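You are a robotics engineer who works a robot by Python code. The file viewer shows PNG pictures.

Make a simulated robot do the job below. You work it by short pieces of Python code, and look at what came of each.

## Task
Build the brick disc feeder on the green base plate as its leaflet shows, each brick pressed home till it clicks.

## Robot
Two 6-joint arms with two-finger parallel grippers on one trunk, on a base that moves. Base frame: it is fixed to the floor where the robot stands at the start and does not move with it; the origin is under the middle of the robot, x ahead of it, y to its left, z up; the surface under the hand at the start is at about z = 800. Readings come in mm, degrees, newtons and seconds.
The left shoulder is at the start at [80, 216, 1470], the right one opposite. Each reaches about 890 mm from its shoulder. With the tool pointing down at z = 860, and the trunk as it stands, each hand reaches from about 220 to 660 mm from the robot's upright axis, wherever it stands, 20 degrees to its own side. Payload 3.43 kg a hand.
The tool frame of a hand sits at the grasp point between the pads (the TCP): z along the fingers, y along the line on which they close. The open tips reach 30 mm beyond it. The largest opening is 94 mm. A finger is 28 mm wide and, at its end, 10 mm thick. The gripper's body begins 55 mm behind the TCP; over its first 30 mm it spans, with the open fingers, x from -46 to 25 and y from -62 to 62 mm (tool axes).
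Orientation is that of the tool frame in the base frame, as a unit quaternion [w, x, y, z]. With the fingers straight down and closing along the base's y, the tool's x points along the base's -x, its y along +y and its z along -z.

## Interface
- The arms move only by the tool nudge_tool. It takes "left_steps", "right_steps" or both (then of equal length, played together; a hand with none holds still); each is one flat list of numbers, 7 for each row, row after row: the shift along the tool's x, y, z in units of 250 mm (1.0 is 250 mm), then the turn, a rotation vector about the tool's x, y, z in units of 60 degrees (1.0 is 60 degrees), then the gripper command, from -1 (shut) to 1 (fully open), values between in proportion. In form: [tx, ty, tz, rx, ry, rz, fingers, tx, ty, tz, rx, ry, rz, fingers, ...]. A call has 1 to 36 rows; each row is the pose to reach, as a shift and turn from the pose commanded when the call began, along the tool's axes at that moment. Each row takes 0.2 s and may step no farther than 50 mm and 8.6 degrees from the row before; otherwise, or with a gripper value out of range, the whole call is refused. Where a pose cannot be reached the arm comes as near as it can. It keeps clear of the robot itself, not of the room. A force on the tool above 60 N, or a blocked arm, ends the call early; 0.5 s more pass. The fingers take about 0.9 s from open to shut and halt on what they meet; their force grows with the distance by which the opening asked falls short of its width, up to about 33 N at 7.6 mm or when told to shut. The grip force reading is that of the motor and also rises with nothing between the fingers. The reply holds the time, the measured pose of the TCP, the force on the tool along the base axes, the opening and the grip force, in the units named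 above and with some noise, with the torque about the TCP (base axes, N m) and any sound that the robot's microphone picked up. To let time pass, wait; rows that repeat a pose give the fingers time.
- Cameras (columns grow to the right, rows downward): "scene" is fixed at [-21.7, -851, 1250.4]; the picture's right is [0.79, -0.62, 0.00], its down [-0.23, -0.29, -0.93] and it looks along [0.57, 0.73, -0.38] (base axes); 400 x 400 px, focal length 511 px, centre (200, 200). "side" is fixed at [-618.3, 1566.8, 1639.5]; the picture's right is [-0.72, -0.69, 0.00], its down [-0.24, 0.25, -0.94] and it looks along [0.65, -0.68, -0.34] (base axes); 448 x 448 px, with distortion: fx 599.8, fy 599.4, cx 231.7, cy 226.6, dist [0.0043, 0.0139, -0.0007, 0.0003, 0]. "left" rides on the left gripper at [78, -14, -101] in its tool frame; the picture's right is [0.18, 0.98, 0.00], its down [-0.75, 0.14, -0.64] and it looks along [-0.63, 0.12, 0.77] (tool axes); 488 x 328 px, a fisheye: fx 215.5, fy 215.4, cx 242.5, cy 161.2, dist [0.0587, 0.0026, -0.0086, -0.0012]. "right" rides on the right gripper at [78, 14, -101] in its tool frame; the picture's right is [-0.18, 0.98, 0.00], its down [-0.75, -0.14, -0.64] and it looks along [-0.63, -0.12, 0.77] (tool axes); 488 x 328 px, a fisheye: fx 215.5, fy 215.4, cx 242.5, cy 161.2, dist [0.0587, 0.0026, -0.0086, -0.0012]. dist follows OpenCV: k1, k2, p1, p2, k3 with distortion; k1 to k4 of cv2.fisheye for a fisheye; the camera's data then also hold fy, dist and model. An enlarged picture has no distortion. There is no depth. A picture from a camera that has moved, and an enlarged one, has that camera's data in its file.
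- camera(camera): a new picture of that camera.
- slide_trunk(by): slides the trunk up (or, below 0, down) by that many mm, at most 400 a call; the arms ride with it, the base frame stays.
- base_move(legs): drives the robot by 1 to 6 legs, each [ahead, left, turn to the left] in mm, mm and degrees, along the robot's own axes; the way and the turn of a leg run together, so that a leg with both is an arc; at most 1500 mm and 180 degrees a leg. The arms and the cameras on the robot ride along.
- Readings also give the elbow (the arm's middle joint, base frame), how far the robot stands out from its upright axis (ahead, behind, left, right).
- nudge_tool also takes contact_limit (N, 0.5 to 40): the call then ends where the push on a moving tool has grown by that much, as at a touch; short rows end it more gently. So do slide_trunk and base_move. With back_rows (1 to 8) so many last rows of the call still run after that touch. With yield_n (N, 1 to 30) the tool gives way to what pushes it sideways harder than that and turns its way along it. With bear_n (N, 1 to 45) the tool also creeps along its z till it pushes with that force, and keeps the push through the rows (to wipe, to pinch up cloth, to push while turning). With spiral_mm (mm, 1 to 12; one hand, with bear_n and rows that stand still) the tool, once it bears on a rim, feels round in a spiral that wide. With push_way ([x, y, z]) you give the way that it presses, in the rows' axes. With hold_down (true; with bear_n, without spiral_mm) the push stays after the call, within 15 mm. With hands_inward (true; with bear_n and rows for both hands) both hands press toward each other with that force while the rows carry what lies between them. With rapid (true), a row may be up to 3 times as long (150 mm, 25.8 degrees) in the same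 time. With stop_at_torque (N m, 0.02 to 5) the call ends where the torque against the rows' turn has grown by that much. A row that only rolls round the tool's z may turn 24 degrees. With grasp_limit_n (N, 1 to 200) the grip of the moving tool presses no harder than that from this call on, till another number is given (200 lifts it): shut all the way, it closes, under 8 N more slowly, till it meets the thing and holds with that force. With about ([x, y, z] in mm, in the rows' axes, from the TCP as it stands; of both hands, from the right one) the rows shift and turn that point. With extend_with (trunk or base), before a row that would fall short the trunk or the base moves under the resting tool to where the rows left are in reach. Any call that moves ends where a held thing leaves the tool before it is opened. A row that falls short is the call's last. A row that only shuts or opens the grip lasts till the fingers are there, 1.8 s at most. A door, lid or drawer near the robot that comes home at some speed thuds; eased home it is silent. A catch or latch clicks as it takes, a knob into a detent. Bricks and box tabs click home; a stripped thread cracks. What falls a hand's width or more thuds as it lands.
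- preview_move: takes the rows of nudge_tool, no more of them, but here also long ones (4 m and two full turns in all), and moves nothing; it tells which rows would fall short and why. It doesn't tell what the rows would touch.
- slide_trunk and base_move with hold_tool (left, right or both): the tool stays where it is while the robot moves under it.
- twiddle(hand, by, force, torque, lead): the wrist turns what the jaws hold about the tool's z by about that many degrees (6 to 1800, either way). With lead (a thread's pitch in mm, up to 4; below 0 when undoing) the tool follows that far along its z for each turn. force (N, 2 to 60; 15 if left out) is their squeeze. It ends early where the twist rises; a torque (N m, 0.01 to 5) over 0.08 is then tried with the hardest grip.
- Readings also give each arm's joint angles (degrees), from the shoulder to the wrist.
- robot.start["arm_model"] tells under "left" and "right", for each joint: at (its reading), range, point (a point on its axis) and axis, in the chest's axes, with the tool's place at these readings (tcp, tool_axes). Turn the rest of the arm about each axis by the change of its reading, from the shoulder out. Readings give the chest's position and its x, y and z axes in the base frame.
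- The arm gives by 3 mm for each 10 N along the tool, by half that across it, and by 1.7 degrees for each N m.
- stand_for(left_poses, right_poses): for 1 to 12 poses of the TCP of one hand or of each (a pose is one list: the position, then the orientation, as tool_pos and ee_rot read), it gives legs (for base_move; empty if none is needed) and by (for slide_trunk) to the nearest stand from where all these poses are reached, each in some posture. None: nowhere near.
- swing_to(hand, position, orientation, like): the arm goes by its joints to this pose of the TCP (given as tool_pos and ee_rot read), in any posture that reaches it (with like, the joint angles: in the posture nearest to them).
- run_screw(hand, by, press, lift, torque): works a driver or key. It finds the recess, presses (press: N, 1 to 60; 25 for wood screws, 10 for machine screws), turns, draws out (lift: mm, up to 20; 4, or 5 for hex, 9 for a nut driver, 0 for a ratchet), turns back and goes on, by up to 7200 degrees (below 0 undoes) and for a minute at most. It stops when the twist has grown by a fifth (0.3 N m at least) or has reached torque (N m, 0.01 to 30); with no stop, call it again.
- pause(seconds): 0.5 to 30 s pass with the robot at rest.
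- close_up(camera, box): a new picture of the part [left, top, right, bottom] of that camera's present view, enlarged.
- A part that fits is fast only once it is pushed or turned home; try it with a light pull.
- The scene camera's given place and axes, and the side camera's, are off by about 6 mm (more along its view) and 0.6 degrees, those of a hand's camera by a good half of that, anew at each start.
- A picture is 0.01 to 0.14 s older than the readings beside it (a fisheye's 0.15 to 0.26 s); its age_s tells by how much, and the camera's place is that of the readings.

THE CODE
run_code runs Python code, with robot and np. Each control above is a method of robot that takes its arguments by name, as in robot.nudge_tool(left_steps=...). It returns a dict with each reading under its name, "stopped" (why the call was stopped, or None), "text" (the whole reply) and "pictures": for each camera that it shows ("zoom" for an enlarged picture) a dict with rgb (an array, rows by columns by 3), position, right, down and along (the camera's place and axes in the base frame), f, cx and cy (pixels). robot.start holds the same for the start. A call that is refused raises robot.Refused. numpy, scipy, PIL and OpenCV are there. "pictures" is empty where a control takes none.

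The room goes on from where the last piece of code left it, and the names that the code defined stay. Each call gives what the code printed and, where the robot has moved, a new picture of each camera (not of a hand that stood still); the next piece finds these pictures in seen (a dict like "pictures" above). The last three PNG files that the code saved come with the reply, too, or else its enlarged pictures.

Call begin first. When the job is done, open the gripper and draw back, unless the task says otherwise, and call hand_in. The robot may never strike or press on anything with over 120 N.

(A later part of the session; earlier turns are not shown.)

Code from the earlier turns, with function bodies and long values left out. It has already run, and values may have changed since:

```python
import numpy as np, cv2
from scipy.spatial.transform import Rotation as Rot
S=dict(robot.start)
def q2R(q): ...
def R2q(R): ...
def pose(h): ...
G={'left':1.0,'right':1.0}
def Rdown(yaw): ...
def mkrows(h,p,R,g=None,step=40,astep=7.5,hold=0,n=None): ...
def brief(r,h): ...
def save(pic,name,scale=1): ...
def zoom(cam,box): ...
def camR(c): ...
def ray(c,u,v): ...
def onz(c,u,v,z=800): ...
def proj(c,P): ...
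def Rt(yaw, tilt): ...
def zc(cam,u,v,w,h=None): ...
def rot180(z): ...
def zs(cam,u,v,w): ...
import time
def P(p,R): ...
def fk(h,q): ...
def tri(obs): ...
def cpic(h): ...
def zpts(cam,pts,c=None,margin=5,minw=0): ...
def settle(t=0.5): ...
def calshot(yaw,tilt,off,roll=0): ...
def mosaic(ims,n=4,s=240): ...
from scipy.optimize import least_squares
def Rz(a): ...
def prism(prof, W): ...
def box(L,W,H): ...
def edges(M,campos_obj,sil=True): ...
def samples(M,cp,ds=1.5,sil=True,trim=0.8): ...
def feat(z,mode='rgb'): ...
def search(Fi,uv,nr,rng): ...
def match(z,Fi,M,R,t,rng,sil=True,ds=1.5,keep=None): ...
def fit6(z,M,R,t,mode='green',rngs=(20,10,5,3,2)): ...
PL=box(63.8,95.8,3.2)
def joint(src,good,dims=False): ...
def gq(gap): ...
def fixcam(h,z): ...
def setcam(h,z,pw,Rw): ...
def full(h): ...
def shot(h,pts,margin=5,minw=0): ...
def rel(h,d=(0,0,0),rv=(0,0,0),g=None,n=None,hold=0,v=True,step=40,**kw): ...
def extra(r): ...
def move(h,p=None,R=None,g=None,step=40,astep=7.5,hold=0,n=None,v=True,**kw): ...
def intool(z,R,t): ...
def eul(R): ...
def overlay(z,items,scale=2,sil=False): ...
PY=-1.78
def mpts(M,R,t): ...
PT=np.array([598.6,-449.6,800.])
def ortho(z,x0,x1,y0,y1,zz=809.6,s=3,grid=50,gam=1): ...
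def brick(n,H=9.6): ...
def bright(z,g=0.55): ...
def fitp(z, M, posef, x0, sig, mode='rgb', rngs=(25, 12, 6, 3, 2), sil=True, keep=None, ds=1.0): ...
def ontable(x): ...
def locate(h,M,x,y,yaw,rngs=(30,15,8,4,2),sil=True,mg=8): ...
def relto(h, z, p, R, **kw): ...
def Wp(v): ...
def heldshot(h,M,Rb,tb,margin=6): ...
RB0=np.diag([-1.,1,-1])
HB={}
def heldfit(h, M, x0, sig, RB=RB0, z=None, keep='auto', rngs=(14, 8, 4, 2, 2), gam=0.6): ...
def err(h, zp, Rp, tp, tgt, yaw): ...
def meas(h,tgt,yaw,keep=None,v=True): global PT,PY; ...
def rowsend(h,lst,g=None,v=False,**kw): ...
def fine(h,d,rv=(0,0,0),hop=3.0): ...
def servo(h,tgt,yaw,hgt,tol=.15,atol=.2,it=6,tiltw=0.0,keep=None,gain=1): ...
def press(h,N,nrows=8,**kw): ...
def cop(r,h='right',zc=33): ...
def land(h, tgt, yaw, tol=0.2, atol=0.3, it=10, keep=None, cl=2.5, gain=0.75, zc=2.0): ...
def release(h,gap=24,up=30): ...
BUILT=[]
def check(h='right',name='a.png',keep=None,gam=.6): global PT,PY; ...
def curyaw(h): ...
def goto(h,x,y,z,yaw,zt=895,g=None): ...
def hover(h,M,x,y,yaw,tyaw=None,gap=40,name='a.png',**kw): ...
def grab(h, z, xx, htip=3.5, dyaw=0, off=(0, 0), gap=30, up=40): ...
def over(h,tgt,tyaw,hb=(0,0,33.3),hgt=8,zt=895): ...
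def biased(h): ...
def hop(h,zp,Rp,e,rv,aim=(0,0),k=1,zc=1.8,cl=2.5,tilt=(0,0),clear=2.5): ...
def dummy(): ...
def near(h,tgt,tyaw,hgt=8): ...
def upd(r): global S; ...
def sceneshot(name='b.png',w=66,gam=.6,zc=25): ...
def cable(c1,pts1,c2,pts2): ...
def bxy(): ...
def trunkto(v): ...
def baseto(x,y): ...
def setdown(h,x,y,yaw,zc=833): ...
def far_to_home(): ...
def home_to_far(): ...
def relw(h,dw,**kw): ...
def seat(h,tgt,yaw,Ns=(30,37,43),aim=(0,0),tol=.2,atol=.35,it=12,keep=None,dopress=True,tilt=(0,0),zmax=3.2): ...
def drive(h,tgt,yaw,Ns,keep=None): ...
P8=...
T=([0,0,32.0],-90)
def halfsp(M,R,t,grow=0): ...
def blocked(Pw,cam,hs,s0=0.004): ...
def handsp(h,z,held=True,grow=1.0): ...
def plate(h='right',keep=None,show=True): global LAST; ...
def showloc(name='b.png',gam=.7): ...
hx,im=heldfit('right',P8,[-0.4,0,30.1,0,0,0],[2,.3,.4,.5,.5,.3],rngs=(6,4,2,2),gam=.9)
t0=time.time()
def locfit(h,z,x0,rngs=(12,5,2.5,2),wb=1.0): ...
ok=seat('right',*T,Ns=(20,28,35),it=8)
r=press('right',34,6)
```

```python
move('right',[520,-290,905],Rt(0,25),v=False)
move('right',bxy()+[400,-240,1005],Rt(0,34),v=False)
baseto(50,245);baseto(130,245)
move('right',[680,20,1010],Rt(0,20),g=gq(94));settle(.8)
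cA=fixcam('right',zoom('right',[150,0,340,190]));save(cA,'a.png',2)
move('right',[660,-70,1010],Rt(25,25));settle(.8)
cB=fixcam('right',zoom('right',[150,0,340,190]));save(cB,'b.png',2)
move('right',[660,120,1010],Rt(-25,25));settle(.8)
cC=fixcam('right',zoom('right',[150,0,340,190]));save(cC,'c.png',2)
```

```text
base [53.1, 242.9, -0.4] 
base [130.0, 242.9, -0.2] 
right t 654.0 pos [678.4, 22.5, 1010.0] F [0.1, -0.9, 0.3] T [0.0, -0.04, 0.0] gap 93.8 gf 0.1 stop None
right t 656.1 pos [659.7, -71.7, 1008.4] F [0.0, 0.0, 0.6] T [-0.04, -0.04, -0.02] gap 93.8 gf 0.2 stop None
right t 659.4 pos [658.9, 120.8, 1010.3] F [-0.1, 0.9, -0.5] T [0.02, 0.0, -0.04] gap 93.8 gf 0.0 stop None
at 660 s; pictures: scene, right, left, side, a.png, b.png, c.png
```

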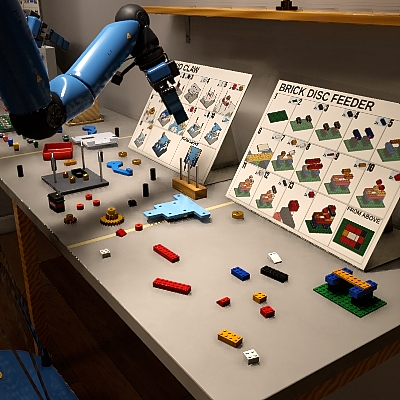

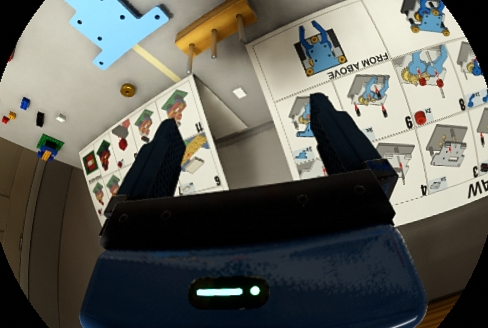

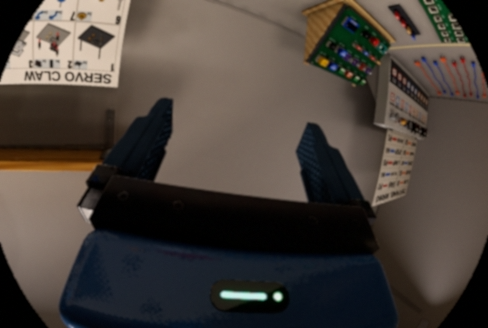

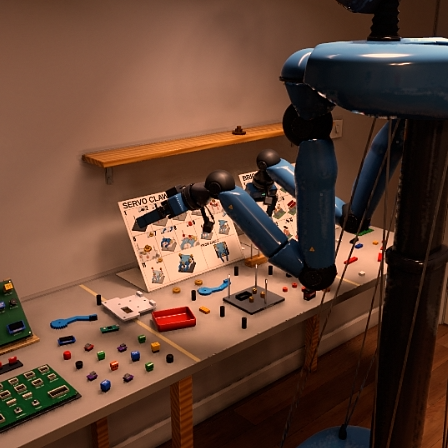

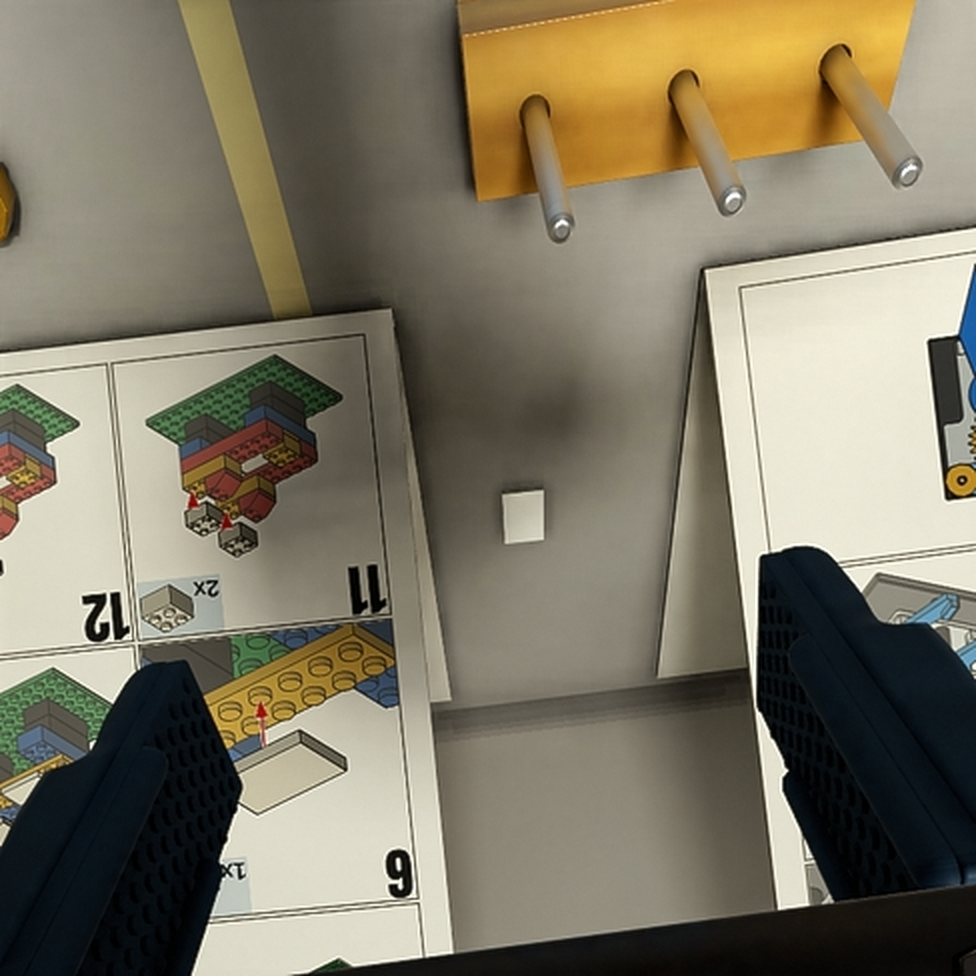

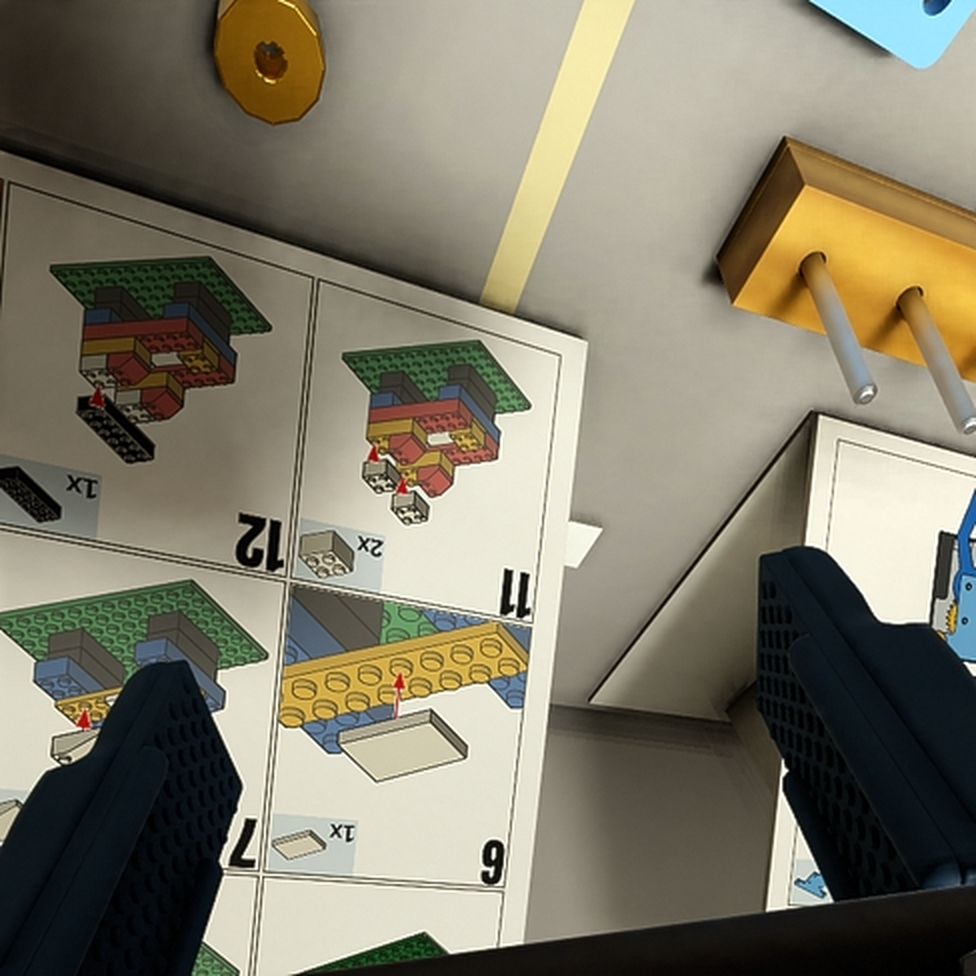

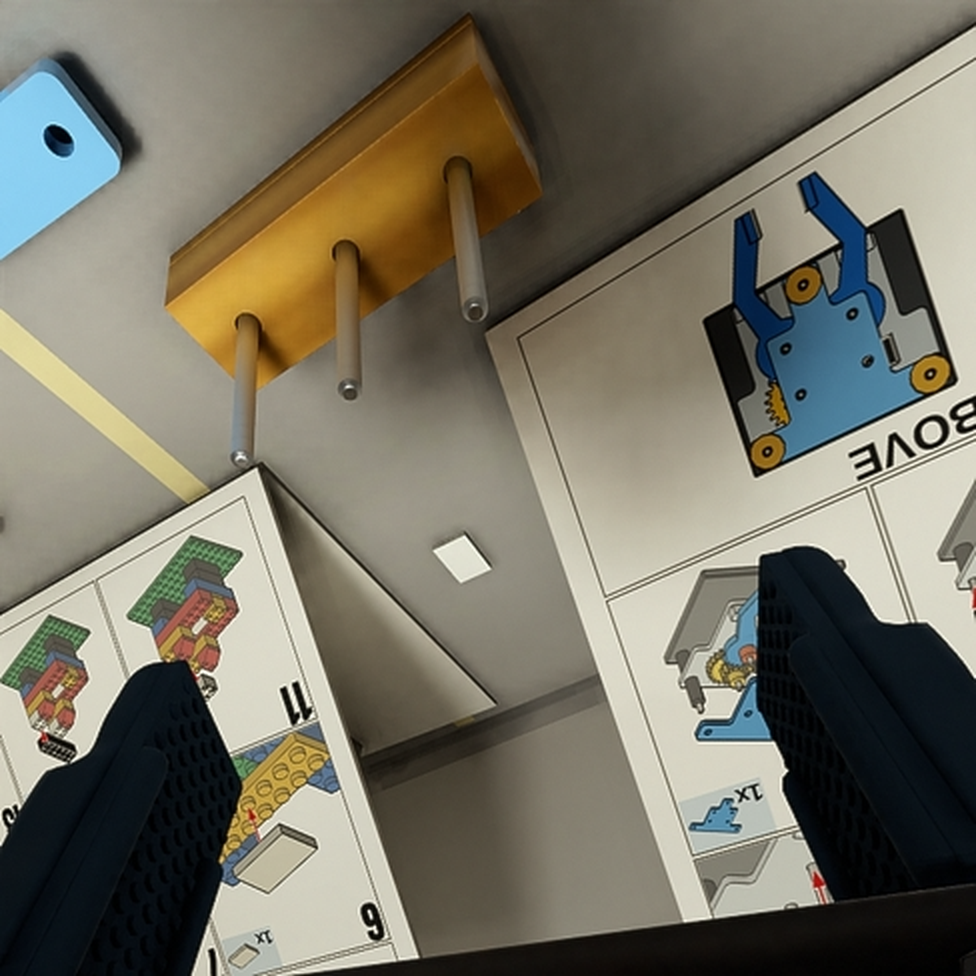

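```python
def T3(**o): return tri([({'A':cA,'B':cB,'C':cC}[k],u/2,v/2) for k,(u,v) in o.items()]).round(1)
pts=dict(
 brick_corner=T3(A=(391,309),B=(586,343),C=(256,468)),
 brick_row1=T3(A=(391,617),B=(531,624),C=(314,722)),
 brick_in0=T3(A=(364,335),B=(561,354),C=(244,497)),
 brick_row2=T3(A=(417,903),B=(502,891)),
 servo_corner=T3(A=(705,269),B=(819,414),C=(486,333)),
 servo_in0=T3(A=(739,288),B=(837,438),C=(518,338)),
 brick_footback=T3(A=(451,700),C=(496,704)),
 servo_footback=T3(A=(657,677),B=(589,703)),
 pin1=T3(A=(561,230),B=(866,394),C=(241,459)),pin2=T3(A=(733,202),C=(349,391)),pin3=T3(A=(908,175),C=(475,311)),
 blk_top_backR=T3(A=(478,202),B=(733,304),C=(259,390)),blk_top_frontR=T3(A=(462,36),B=(803,182),C=(166,303)),
 tile=T3(A=(524,517),C=(462,558)))
for k,v in pts.items(): print(k,v)
def planeline(c1,p1,c2,p2,zs_):
    ns=[];ds=[]
    for c,pp in((c1,p1),(c2,p2)):
        n=np.cross(ray(c,pp[0][0]/2,pp[0][1]/2),ray(c,pp[1][0]/2,pp[1][1]/2));n/=np.linalg.norm(n);ns.append(n);ds.append(n@c['position'])
    return [np.linalg.solve(np.array(ns+[[0,0,1]]),ds+[zz]).round(1) for zz in zs_]
print('brick edge',planeline(cB,[(586,343),(522,940)],cC,[(256,468),(416,955)],(805,900,1000)))
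print('servo edge',planeline(cB,[(819,414),(808,545)],cC,[(486,333),(682,920)],(805,900,1000)))
TL=brick(3,3.2)
x2,R,t,inf=fitp(cA,TL,ontable,[pts['tile'][0],pts['tile'][1],-8,800],[5,5,20,.3],rngs=(8,4,2,2));print(x2,inf['med'])
```

```text
brick_corner [719.1   1.3 807.3]
brick_row1 [763.4 -12.5 889.4]
brick_in0 [721.3  -7.8 813.4]
brick_row2 [808.3 -16.9 965. ]
servo_corner [727.9  97.2 806.5]
servo_in0 [732.  106.3 812.3]
brick_footback [910.8 -17.5 804.9]
servo_footback [918.7  84.9 805.9]
pin1 [671.6  49.3 879.6]
pin2 [673.7  85.3 880.1]
pin3 [676.3 121.2 879.7]
blk_top_backR [689.4  33.7 821.9]
blk_top_frontR [654.7  34.7 822.7]
tile [807.9  32.  804.6]
brick edge [array([717.8,   1.3, 805. ]), array([772.,  -4., 900.]), array([ 829. ,   -9.7, 1000. ])]
servo edge [array([727.1,  97.4, 805. ]), array([777.9,  94.8, 900. ]), array([ 831.5,   92.1, 1000. ])]
[812.27523876  31.69245601  -5.52178241 799.98721094] 0.09530253190711863
at 660 s; pictures: none, as the robot has not moved
```

```python
def toolortho(cam,h,axis,name,off=(0,0),plane=0):
    p,R=pose(h);c=cpic(cam)
    z=zpts(cam,[p+R@[a,b,cz] for a in(-80,80) for b in(-80,80) for cz in(-200,40)],c,margin=0)
    s=4;us=np.arange(-110,110,1/s);vs=np.arange(-190,45,1/s);U,V=np.meshgrid(us,vs)
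    Pt=np.stack([U,np.full_like(U,plane),V],-1) if axis=='x' else np.stack([np.full_like(U,plane),U,V],-1)
    uv=proj(z,Pt@R.T+p).astype(np.float32)+np.array(off,np.float32)
    im=cv2.remap(bright(z,.55)['rgb'],uv[...,0],uv[...,1],cv2.INTER_CUBIC)
    for u in range(-100,101,20): 
        k=int((u+110)*s);im[:,k]=im[:,k]*.5+np.array([0,120,120]);cv2.putText(im,str(u),(k+2,12),0,.45,(255,255,0),1)
    for v in range(-180,41,20):
        k=int((v+190)*s);im[k]=im[k]*.5+np.array([0,120,120]);cv2.putText(im,str(v),(2,k-2),0,.45,(255,255,0),1)
    save(im,name);return z
move('right',[600,-40,985],Rt(0,12),v=False)
move('right',[600,-80,935],Rdown(51),v=False);settle(.8)
toolortho('scene','right','y','a.png')
move('right',[600,-80,935],Rdown(141),v=False);settle(.8)
toolortho('scene','right','x','b.png');print(S['right_joint angles'])
```

```text
[15.3, 10.2, 0.0, 103.2, -0.1, -113.0, -156.8]
at 668 s; pictures: scene, right, side, a.png, b.png
```

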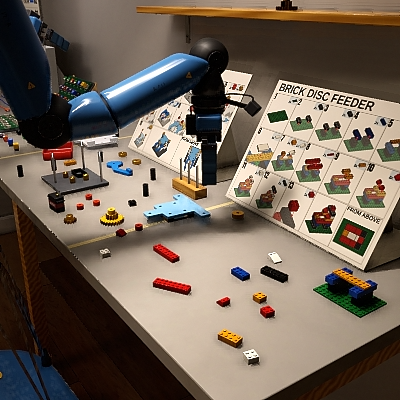

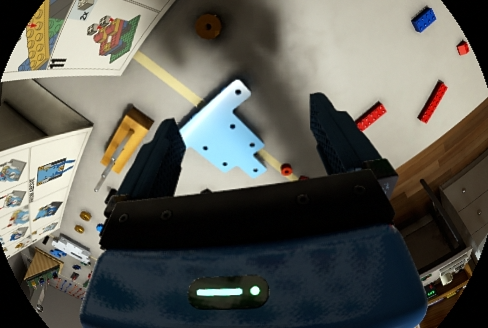

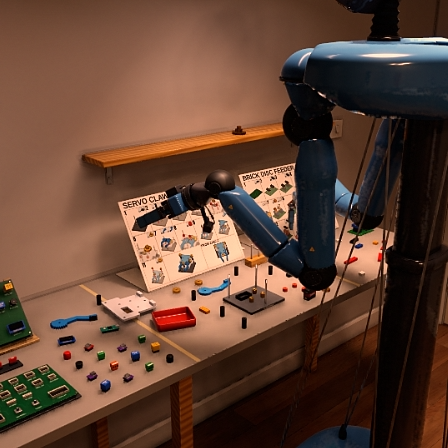

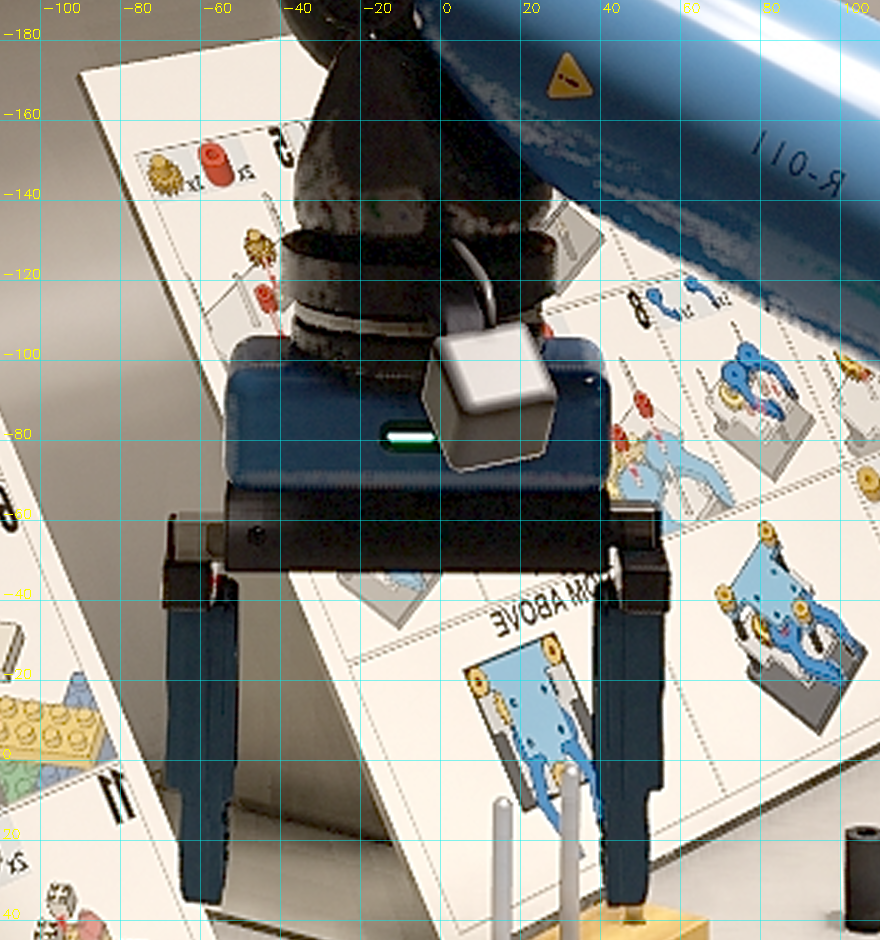

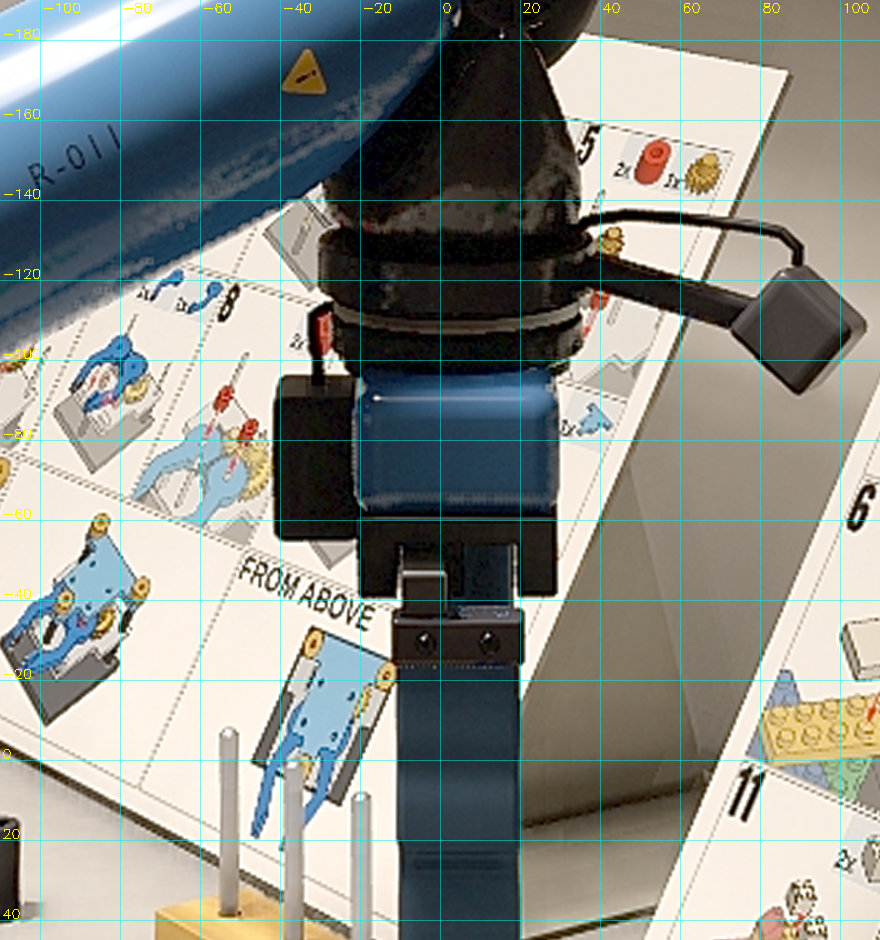

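```python
move('right',[600,-80,935],Rdown(84.5),g=gq(20),v=False)
move('right',[620,-20,935],Rdown(84.5),v=False)
move('right',[720,-15,930],Rdown(84.5),v=False)
move('right',[725,41,930],Rdown(84.5),v=False,hold=1)
move('right',[755,38,905],Rdown(84.5),hold=1,contact_limit=3,step=10);settle(.8)
z=zs('scene',222,130,150);save(bright(z,.7),'a.png',2.4)
z=zs('side',255,205,100);save(bright(z,.7),'b.png',2)
save(bright(fixcam('right',zoom('right',[120,0,370,200])),.8),'c.png',2)
```

```text
right t 675.2 pos [755.7, 38.2, 904.6] F [1.0, -0.1, -0.4] T [-0.01, -0.02, 0.01] gap 20.2 gf 0.1 stop None
at 676 s; pictures: scene, right, side, a.png, b.png, c.png
```

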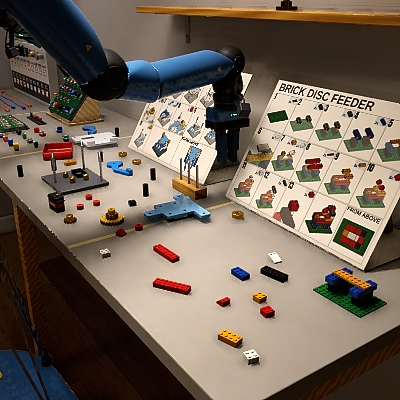

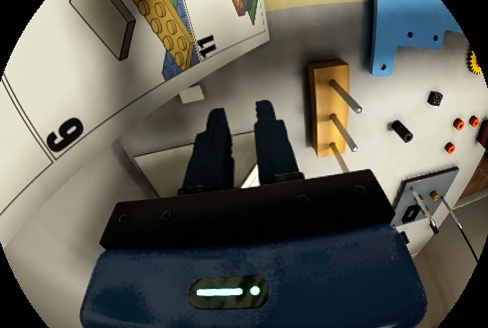

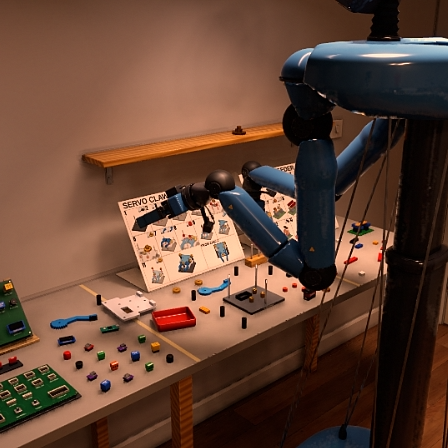

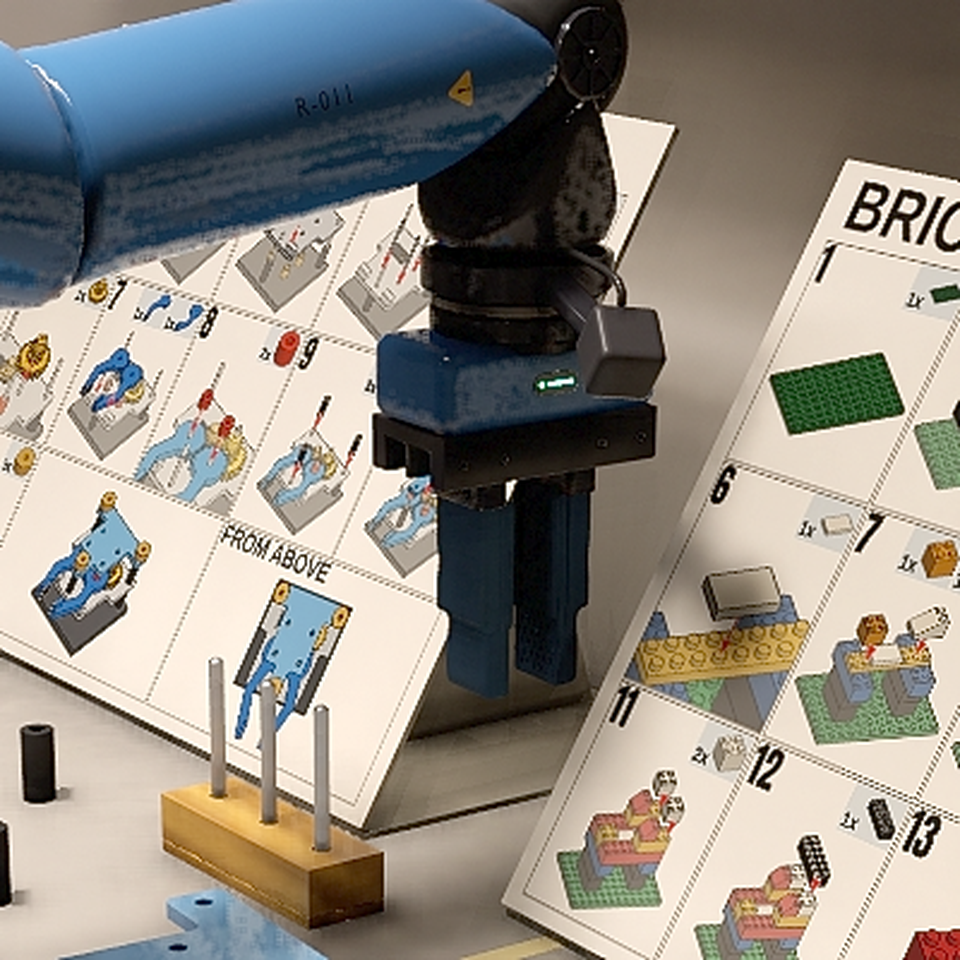

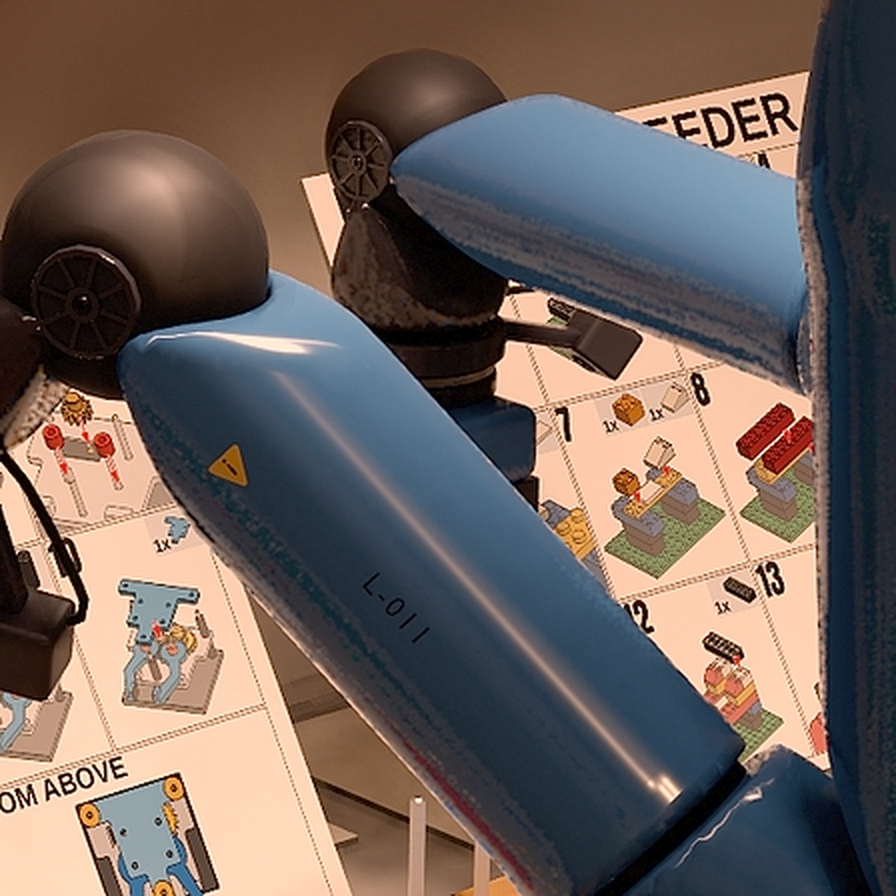

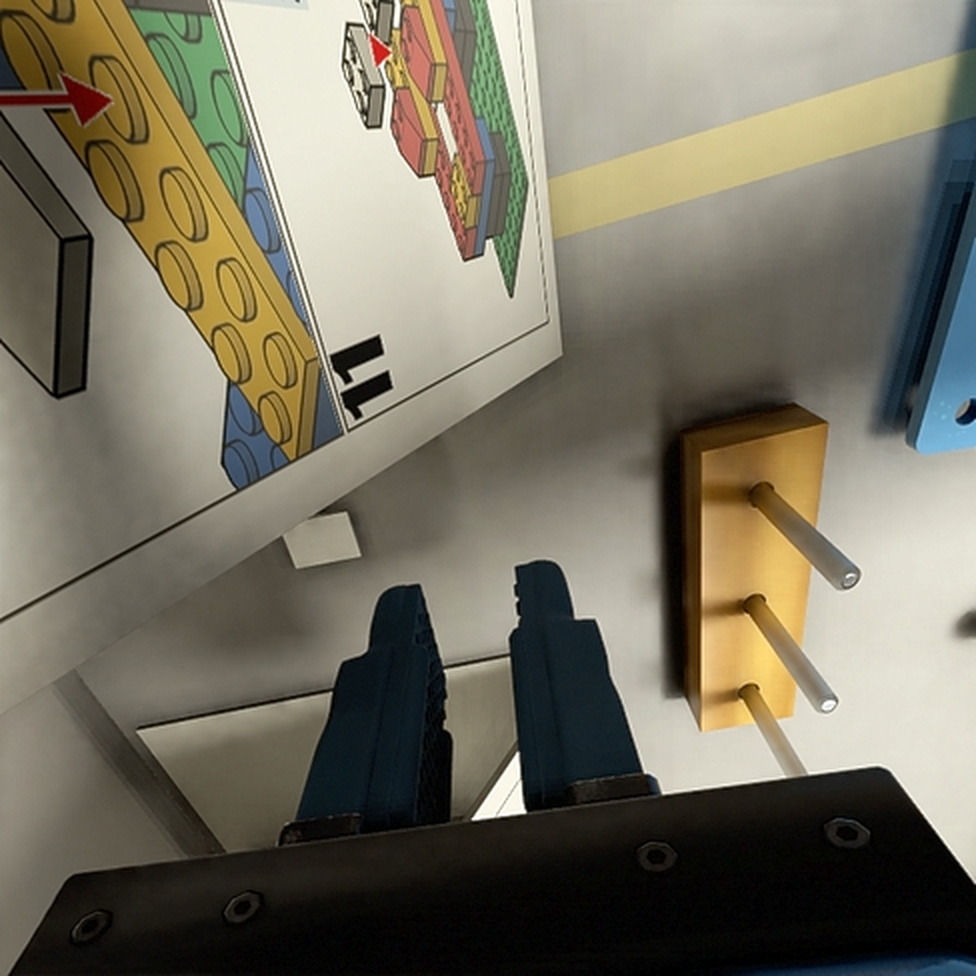

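```python
z=shot('right',mpts(TL,Rz(-5.5),np.array([812,31.7,800.])),margin=15,minw=50)
xt_,R,t,inf=fitp(z,TL,ontable,[812,31.7,-5.5,800],[5,5,20,.3],rngs=(20,8,4,2,2));print(xt_,inf['med'],inf['inl'])
ax=Rz(xt_[2])@[1,0,0];ay=Rz(xt_[2])@[0,1,0]
pc=np.array([xt_[0],xt_[1],0])-45*ax+1.5*ay;print(pc)
relto('right',z,pc+[0,0,895],Rdown(xt_[2]+90),g=1,hold=4)
r=rel('right',(0,0,50),n=10,contact_limit=3);assert not r['stopped']
settle(.7)
z=zs('scene',228,160,90);save(bright(z,.7),'a.png',2.4)
save(bright(full('right'),.8),'b.png',2)
```

```text
[808.79315369  32.41546021  -5.79174371 799.99193274] 0.14508684940441835 0.7682926829268293
[764.17423636  38.44888515   0.        ]
right t 677.2 pos [764.4, 39.2, 895.2] F [0.2, -0.6, 0.7] T [0.01, 0.0, -0.03] gap 93.5 gf 0.0 stop None
right t 679.6 pos [762.7, 38.6, 844.8] F [0.5, -0.1, -0.7] T [-0.01, -0.02, -0.03] gap 93.5 gf 0.0 stop None
at 680 s; pictures: scene, right, side, a.png, b.png
```

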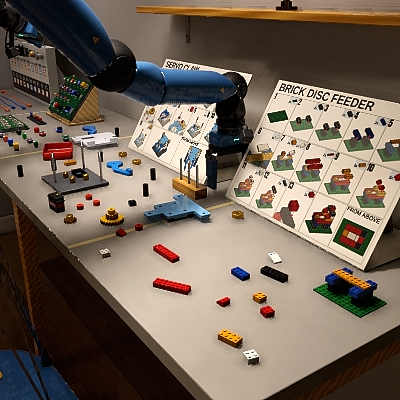

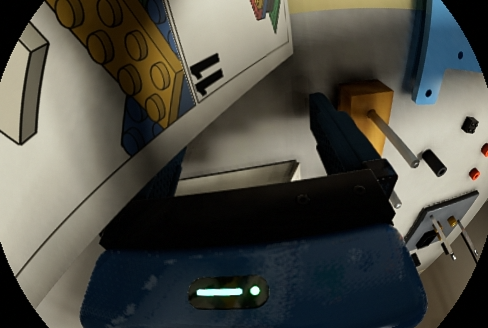

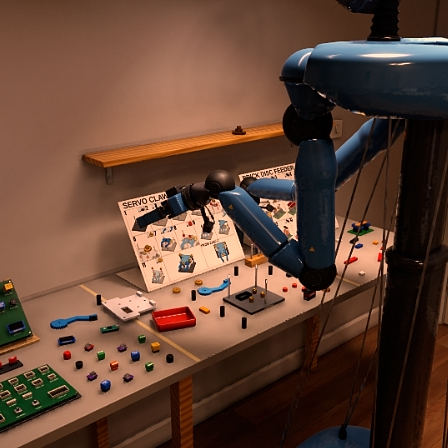

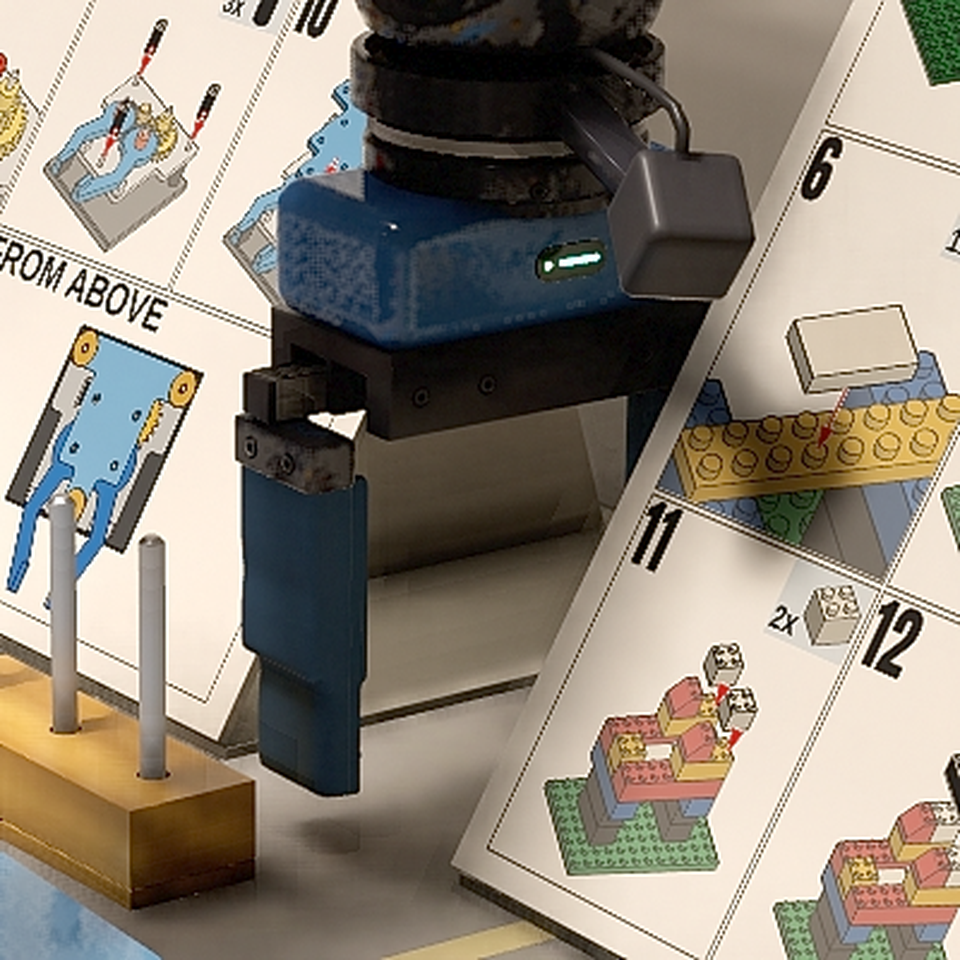

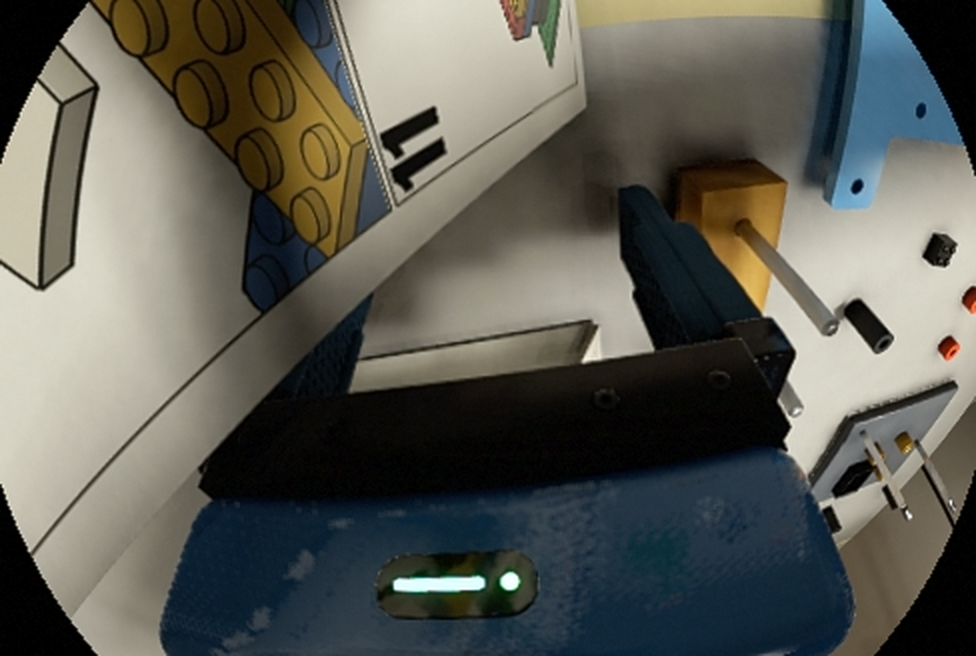

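```python
r=rel('right',(0,0,18),n=14,contact_limit=2.5);assert r['stopped'];settle()
r=press('right',3,5);print(cop(r))
rows=[]
for gp in np.linspace(90,56,12): rows+=[0,0,0,0,0,0,gq(gp)]
rows+=[0,0,0,0,0,0,gq(56)]*3
r=upd(robot.nudge_tool(right_steps=[float(x) for x in rows]));G['right']=gq(56);brief(r,'right')
rel('right',(0,0,-60),n=6);settle(.7)
z=shot('right',mpts(TL,Rz(-5.5),np.array([795,33,800.])),margin=20,minw=60);save(z,'a.png',2)
```

```text
right t 683.2 pos [762.4, 38.5, 831.9] F [-0.5, -1.3, 1.3] T [-0.03, -0.11, 0.0] gap 93.6 gf 0.5 stop stopped in row 12 (right hand): the force on the tool changed by as much as was asked; the commanded pose now lies on the row's line, as far along as the tool got
   >> stopped in row 12 (right hand): the force on the tool changed by as much as was asked; the commanded pose now lies on the row's line, as far along as the tool got
right t 684.9 pos [762.7, 39.1, 832.0] F [-0.6, 0.0, 2.3] T [-0.03, -0.12, -0.03] gap 93.6 gf 0.2 stop None
None
right t 689.5 pos [763.2, 39.1, 832.2] F [0.1, 0.7, 2.7] T [-0.02, -0.07, -0.01] gap 55.6 gf 0.0 stop None
right t 691.8 pos [763.8, 37.5, 892.1] F [0.1, 0.6, -0.9] T [0.02, -0.01, 0.0] gap 55.6 gf 0.0 stop None
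at 693 s; pictures: scene, right, side, a.png
```

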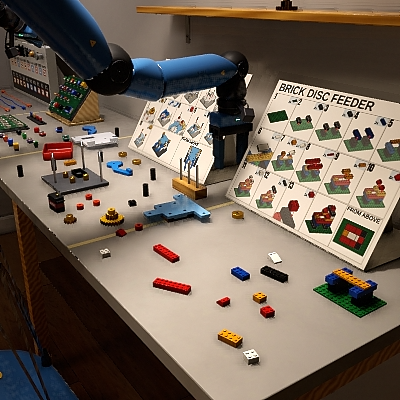

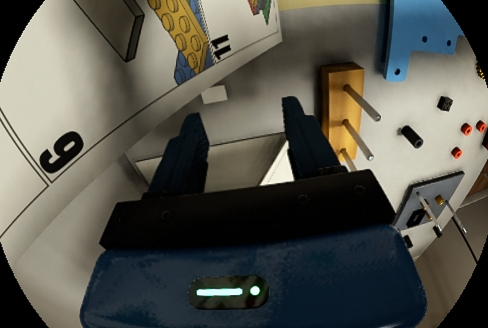

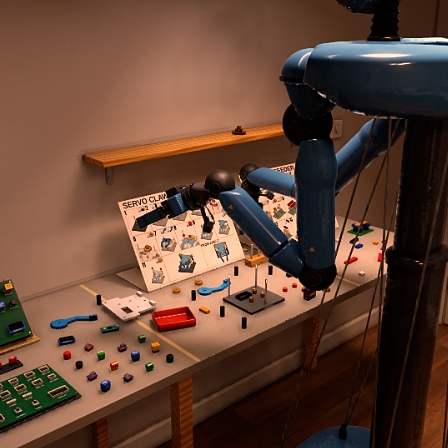

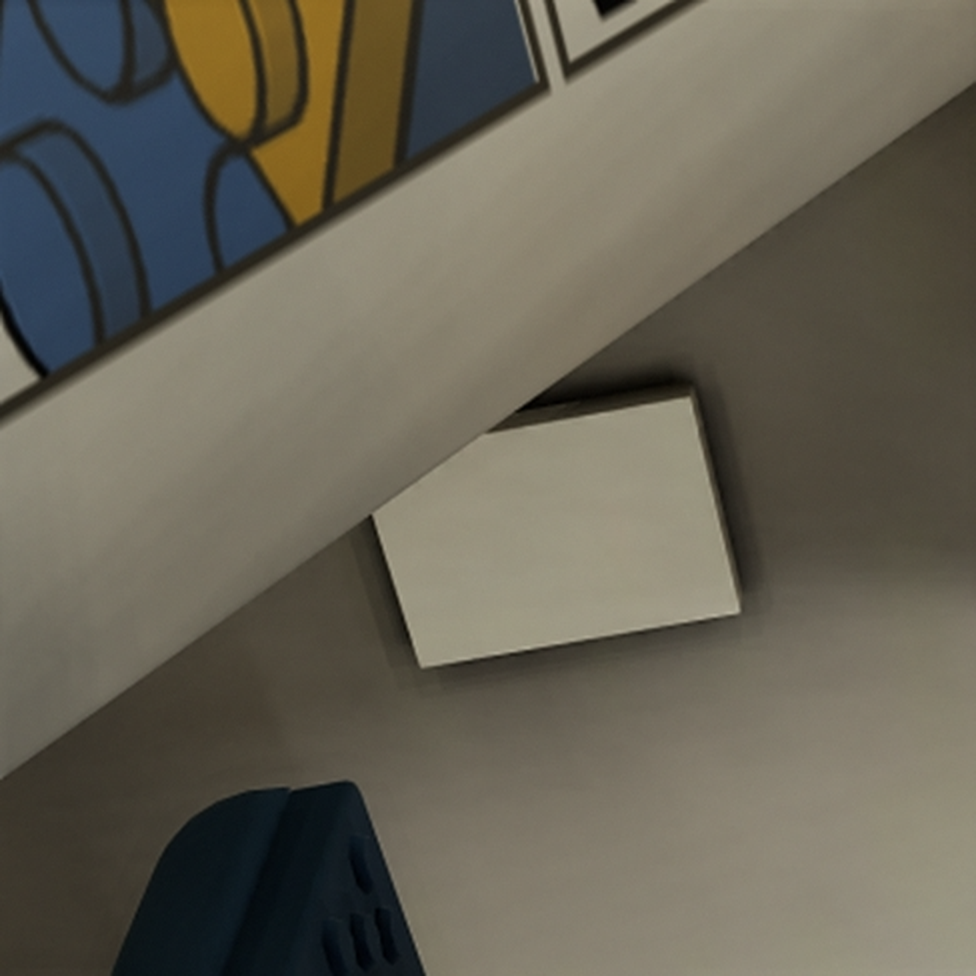

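```python
xt_,R,t,inf=fitp(z,TL,ontable,[790,34,-5.5,800],[5,5,20,.3],rngs=(30,12,4,2,2));print(xt_,inf['med'],inf['inl'])
ti=intool(z,R,t)[1];print('tile in tool',ti)
assert -31<ti[1]<0 and abs(ti[0])<6
rel('right',(0,0,0),g=1,n=1,hold=2,v=False)
r=rel('right',(0,0,52),n=10,contact_limit=3);assert not r['stopped']
r=rel('right',(0,0,16),n=13,contact_limit=2.5);assert r['stopped'];settle()
rows=[]
for gp in np.linspace(90,24,18): rows+=[0,0,0,0,0,0,gq(gp)]
r=upd(robot.nudge_tool(right_steps=[float(x) for x in rows]));G['right']=gq(24);brief(r,'right')
r=rel('right',g=-1,n=1,hold=3)
rel('right',(0,0,-45),n=5);settle(.7)
save(bright(fixcam('right',zs('right',243,110,90)),.8),'a.png',2)
```

```text
[792.10356678  34.10427235  -6.12145532 799.88589944] 0.5900707092652939 0.5975609756097561
tile in tool [  1.24613282 -27.97043369  92.34332105]
right t 696.4 pos [762.9, 38.7, 839.3] F [0.5, 0.7, 0.1] T [0.01, 0.0, 0.0] gap 93.6 gf 0.0 stop None
right t 699.0 pos [764.5, 37.5, 830.0] F [0.5, 0.9, 1.4] T [-0.01, 0.0, -0.03] gap 93.6 gf 0.2 stop stopped in row 10 (right hand): the force on the tool changed by as much as was asked; the commanded pose now lies on the row's line, as far along as the tool got
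   >> stopped in row 10 (right hand): the force on the tool changed by as much as was asked; the commanded pose now lies on the row's line, as far along as the tool got
right t 703.4 pos [763.0, 36.2, 829.7] F [0.0, 0.3, 1.0] T [0.01, -0.03, 0.01] gap 23.6 gf 0.1 stop None
right t 704.6 pos [763.3, 36.3, 829.7] F [-0.4, 0.2, 1.2] T [0.02, 0.03, 0.05] gap 23.5 gf 32.4 stop None
right t 706.0 pos [762.9, 38.5, 875.4] F [1.4, -0.6, -0.8] T [0.02, 0.02, 0.0] gap 23.5 gf 32.3 stop None
at 707 s; pictures: scene, right, side, a.png
```

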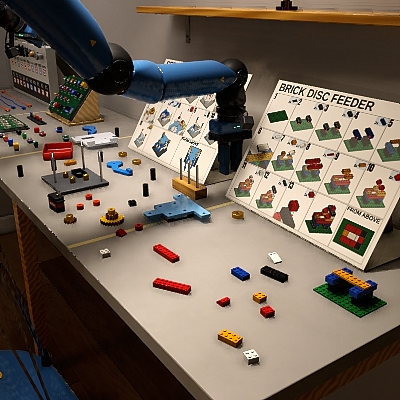

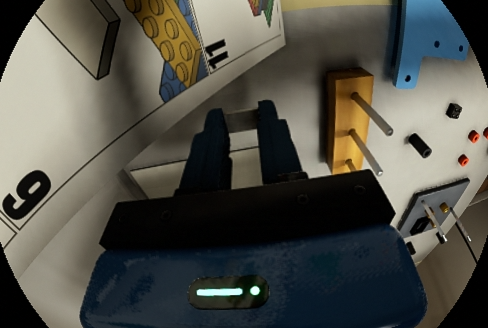

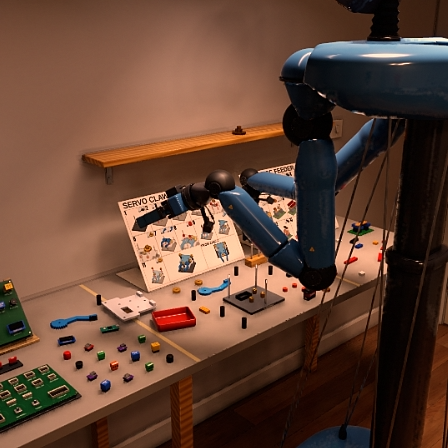

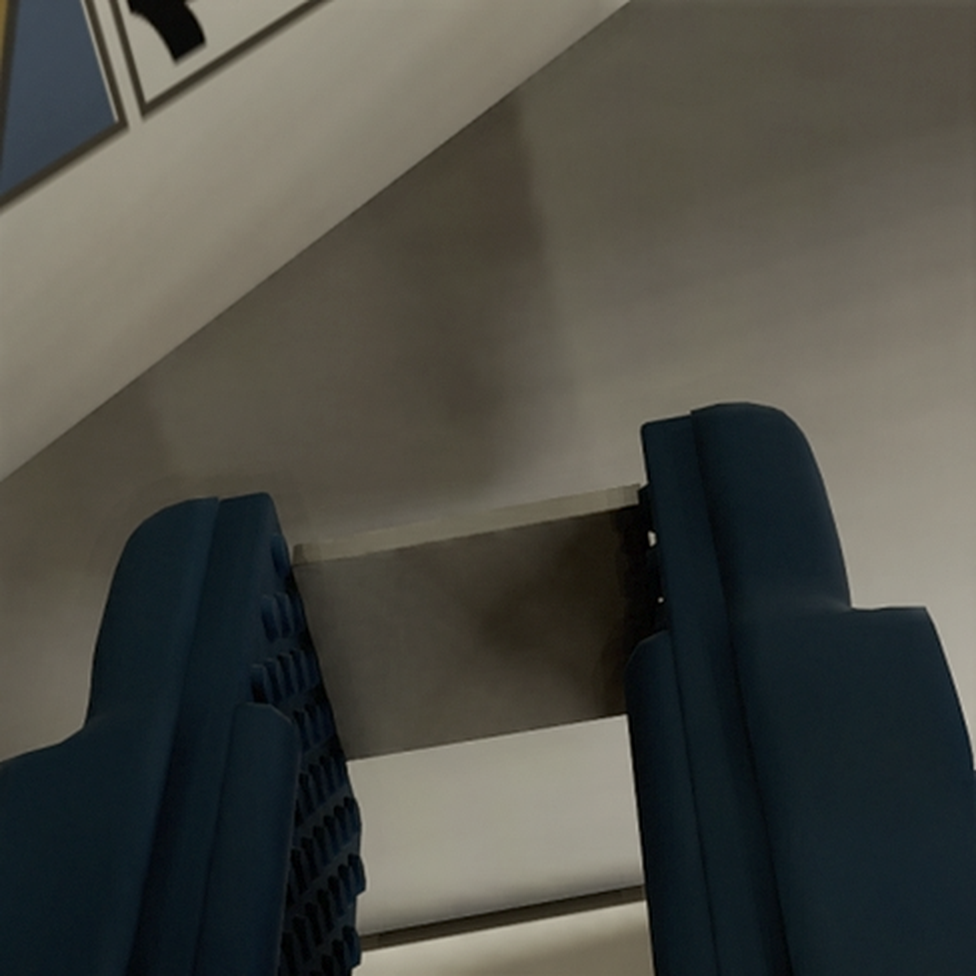

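```python
move('right',[755,38,905],Rdown(84.5),v=False)
move('right',[725,41,932],Rdown(84.5),v=False)
move('right',[715,-20,932],Rdown(84.5),v=False)
move('right',[600,-80,932],Rdown(60),v=False)
move('right',[580,-60,935],Rt(0,20),v=False)
move('right',bxy()+[400,-240,1005],Rt(0,34),v=False)
baseto(50,245);baseto(50,-60);print(S['right_finger_gap'])
move('right',[520,-230,900],Rdown(0),v=False)
setdown('right',540,-190,0,830)
xx,z=hover('right',TL,539,-190,-90,gap=36)
```

```text
base [46.6, 249.6, -0.4] 
base [52.1, -57.3, -0.1] 
23.5
set [540.9, -189.0, 829.9] True
located [ 540.01 -189.63  -90.27  799.71] med 0.15 inl 0.77
at 734 s; pictures: scene, right, left, side, a.png
```

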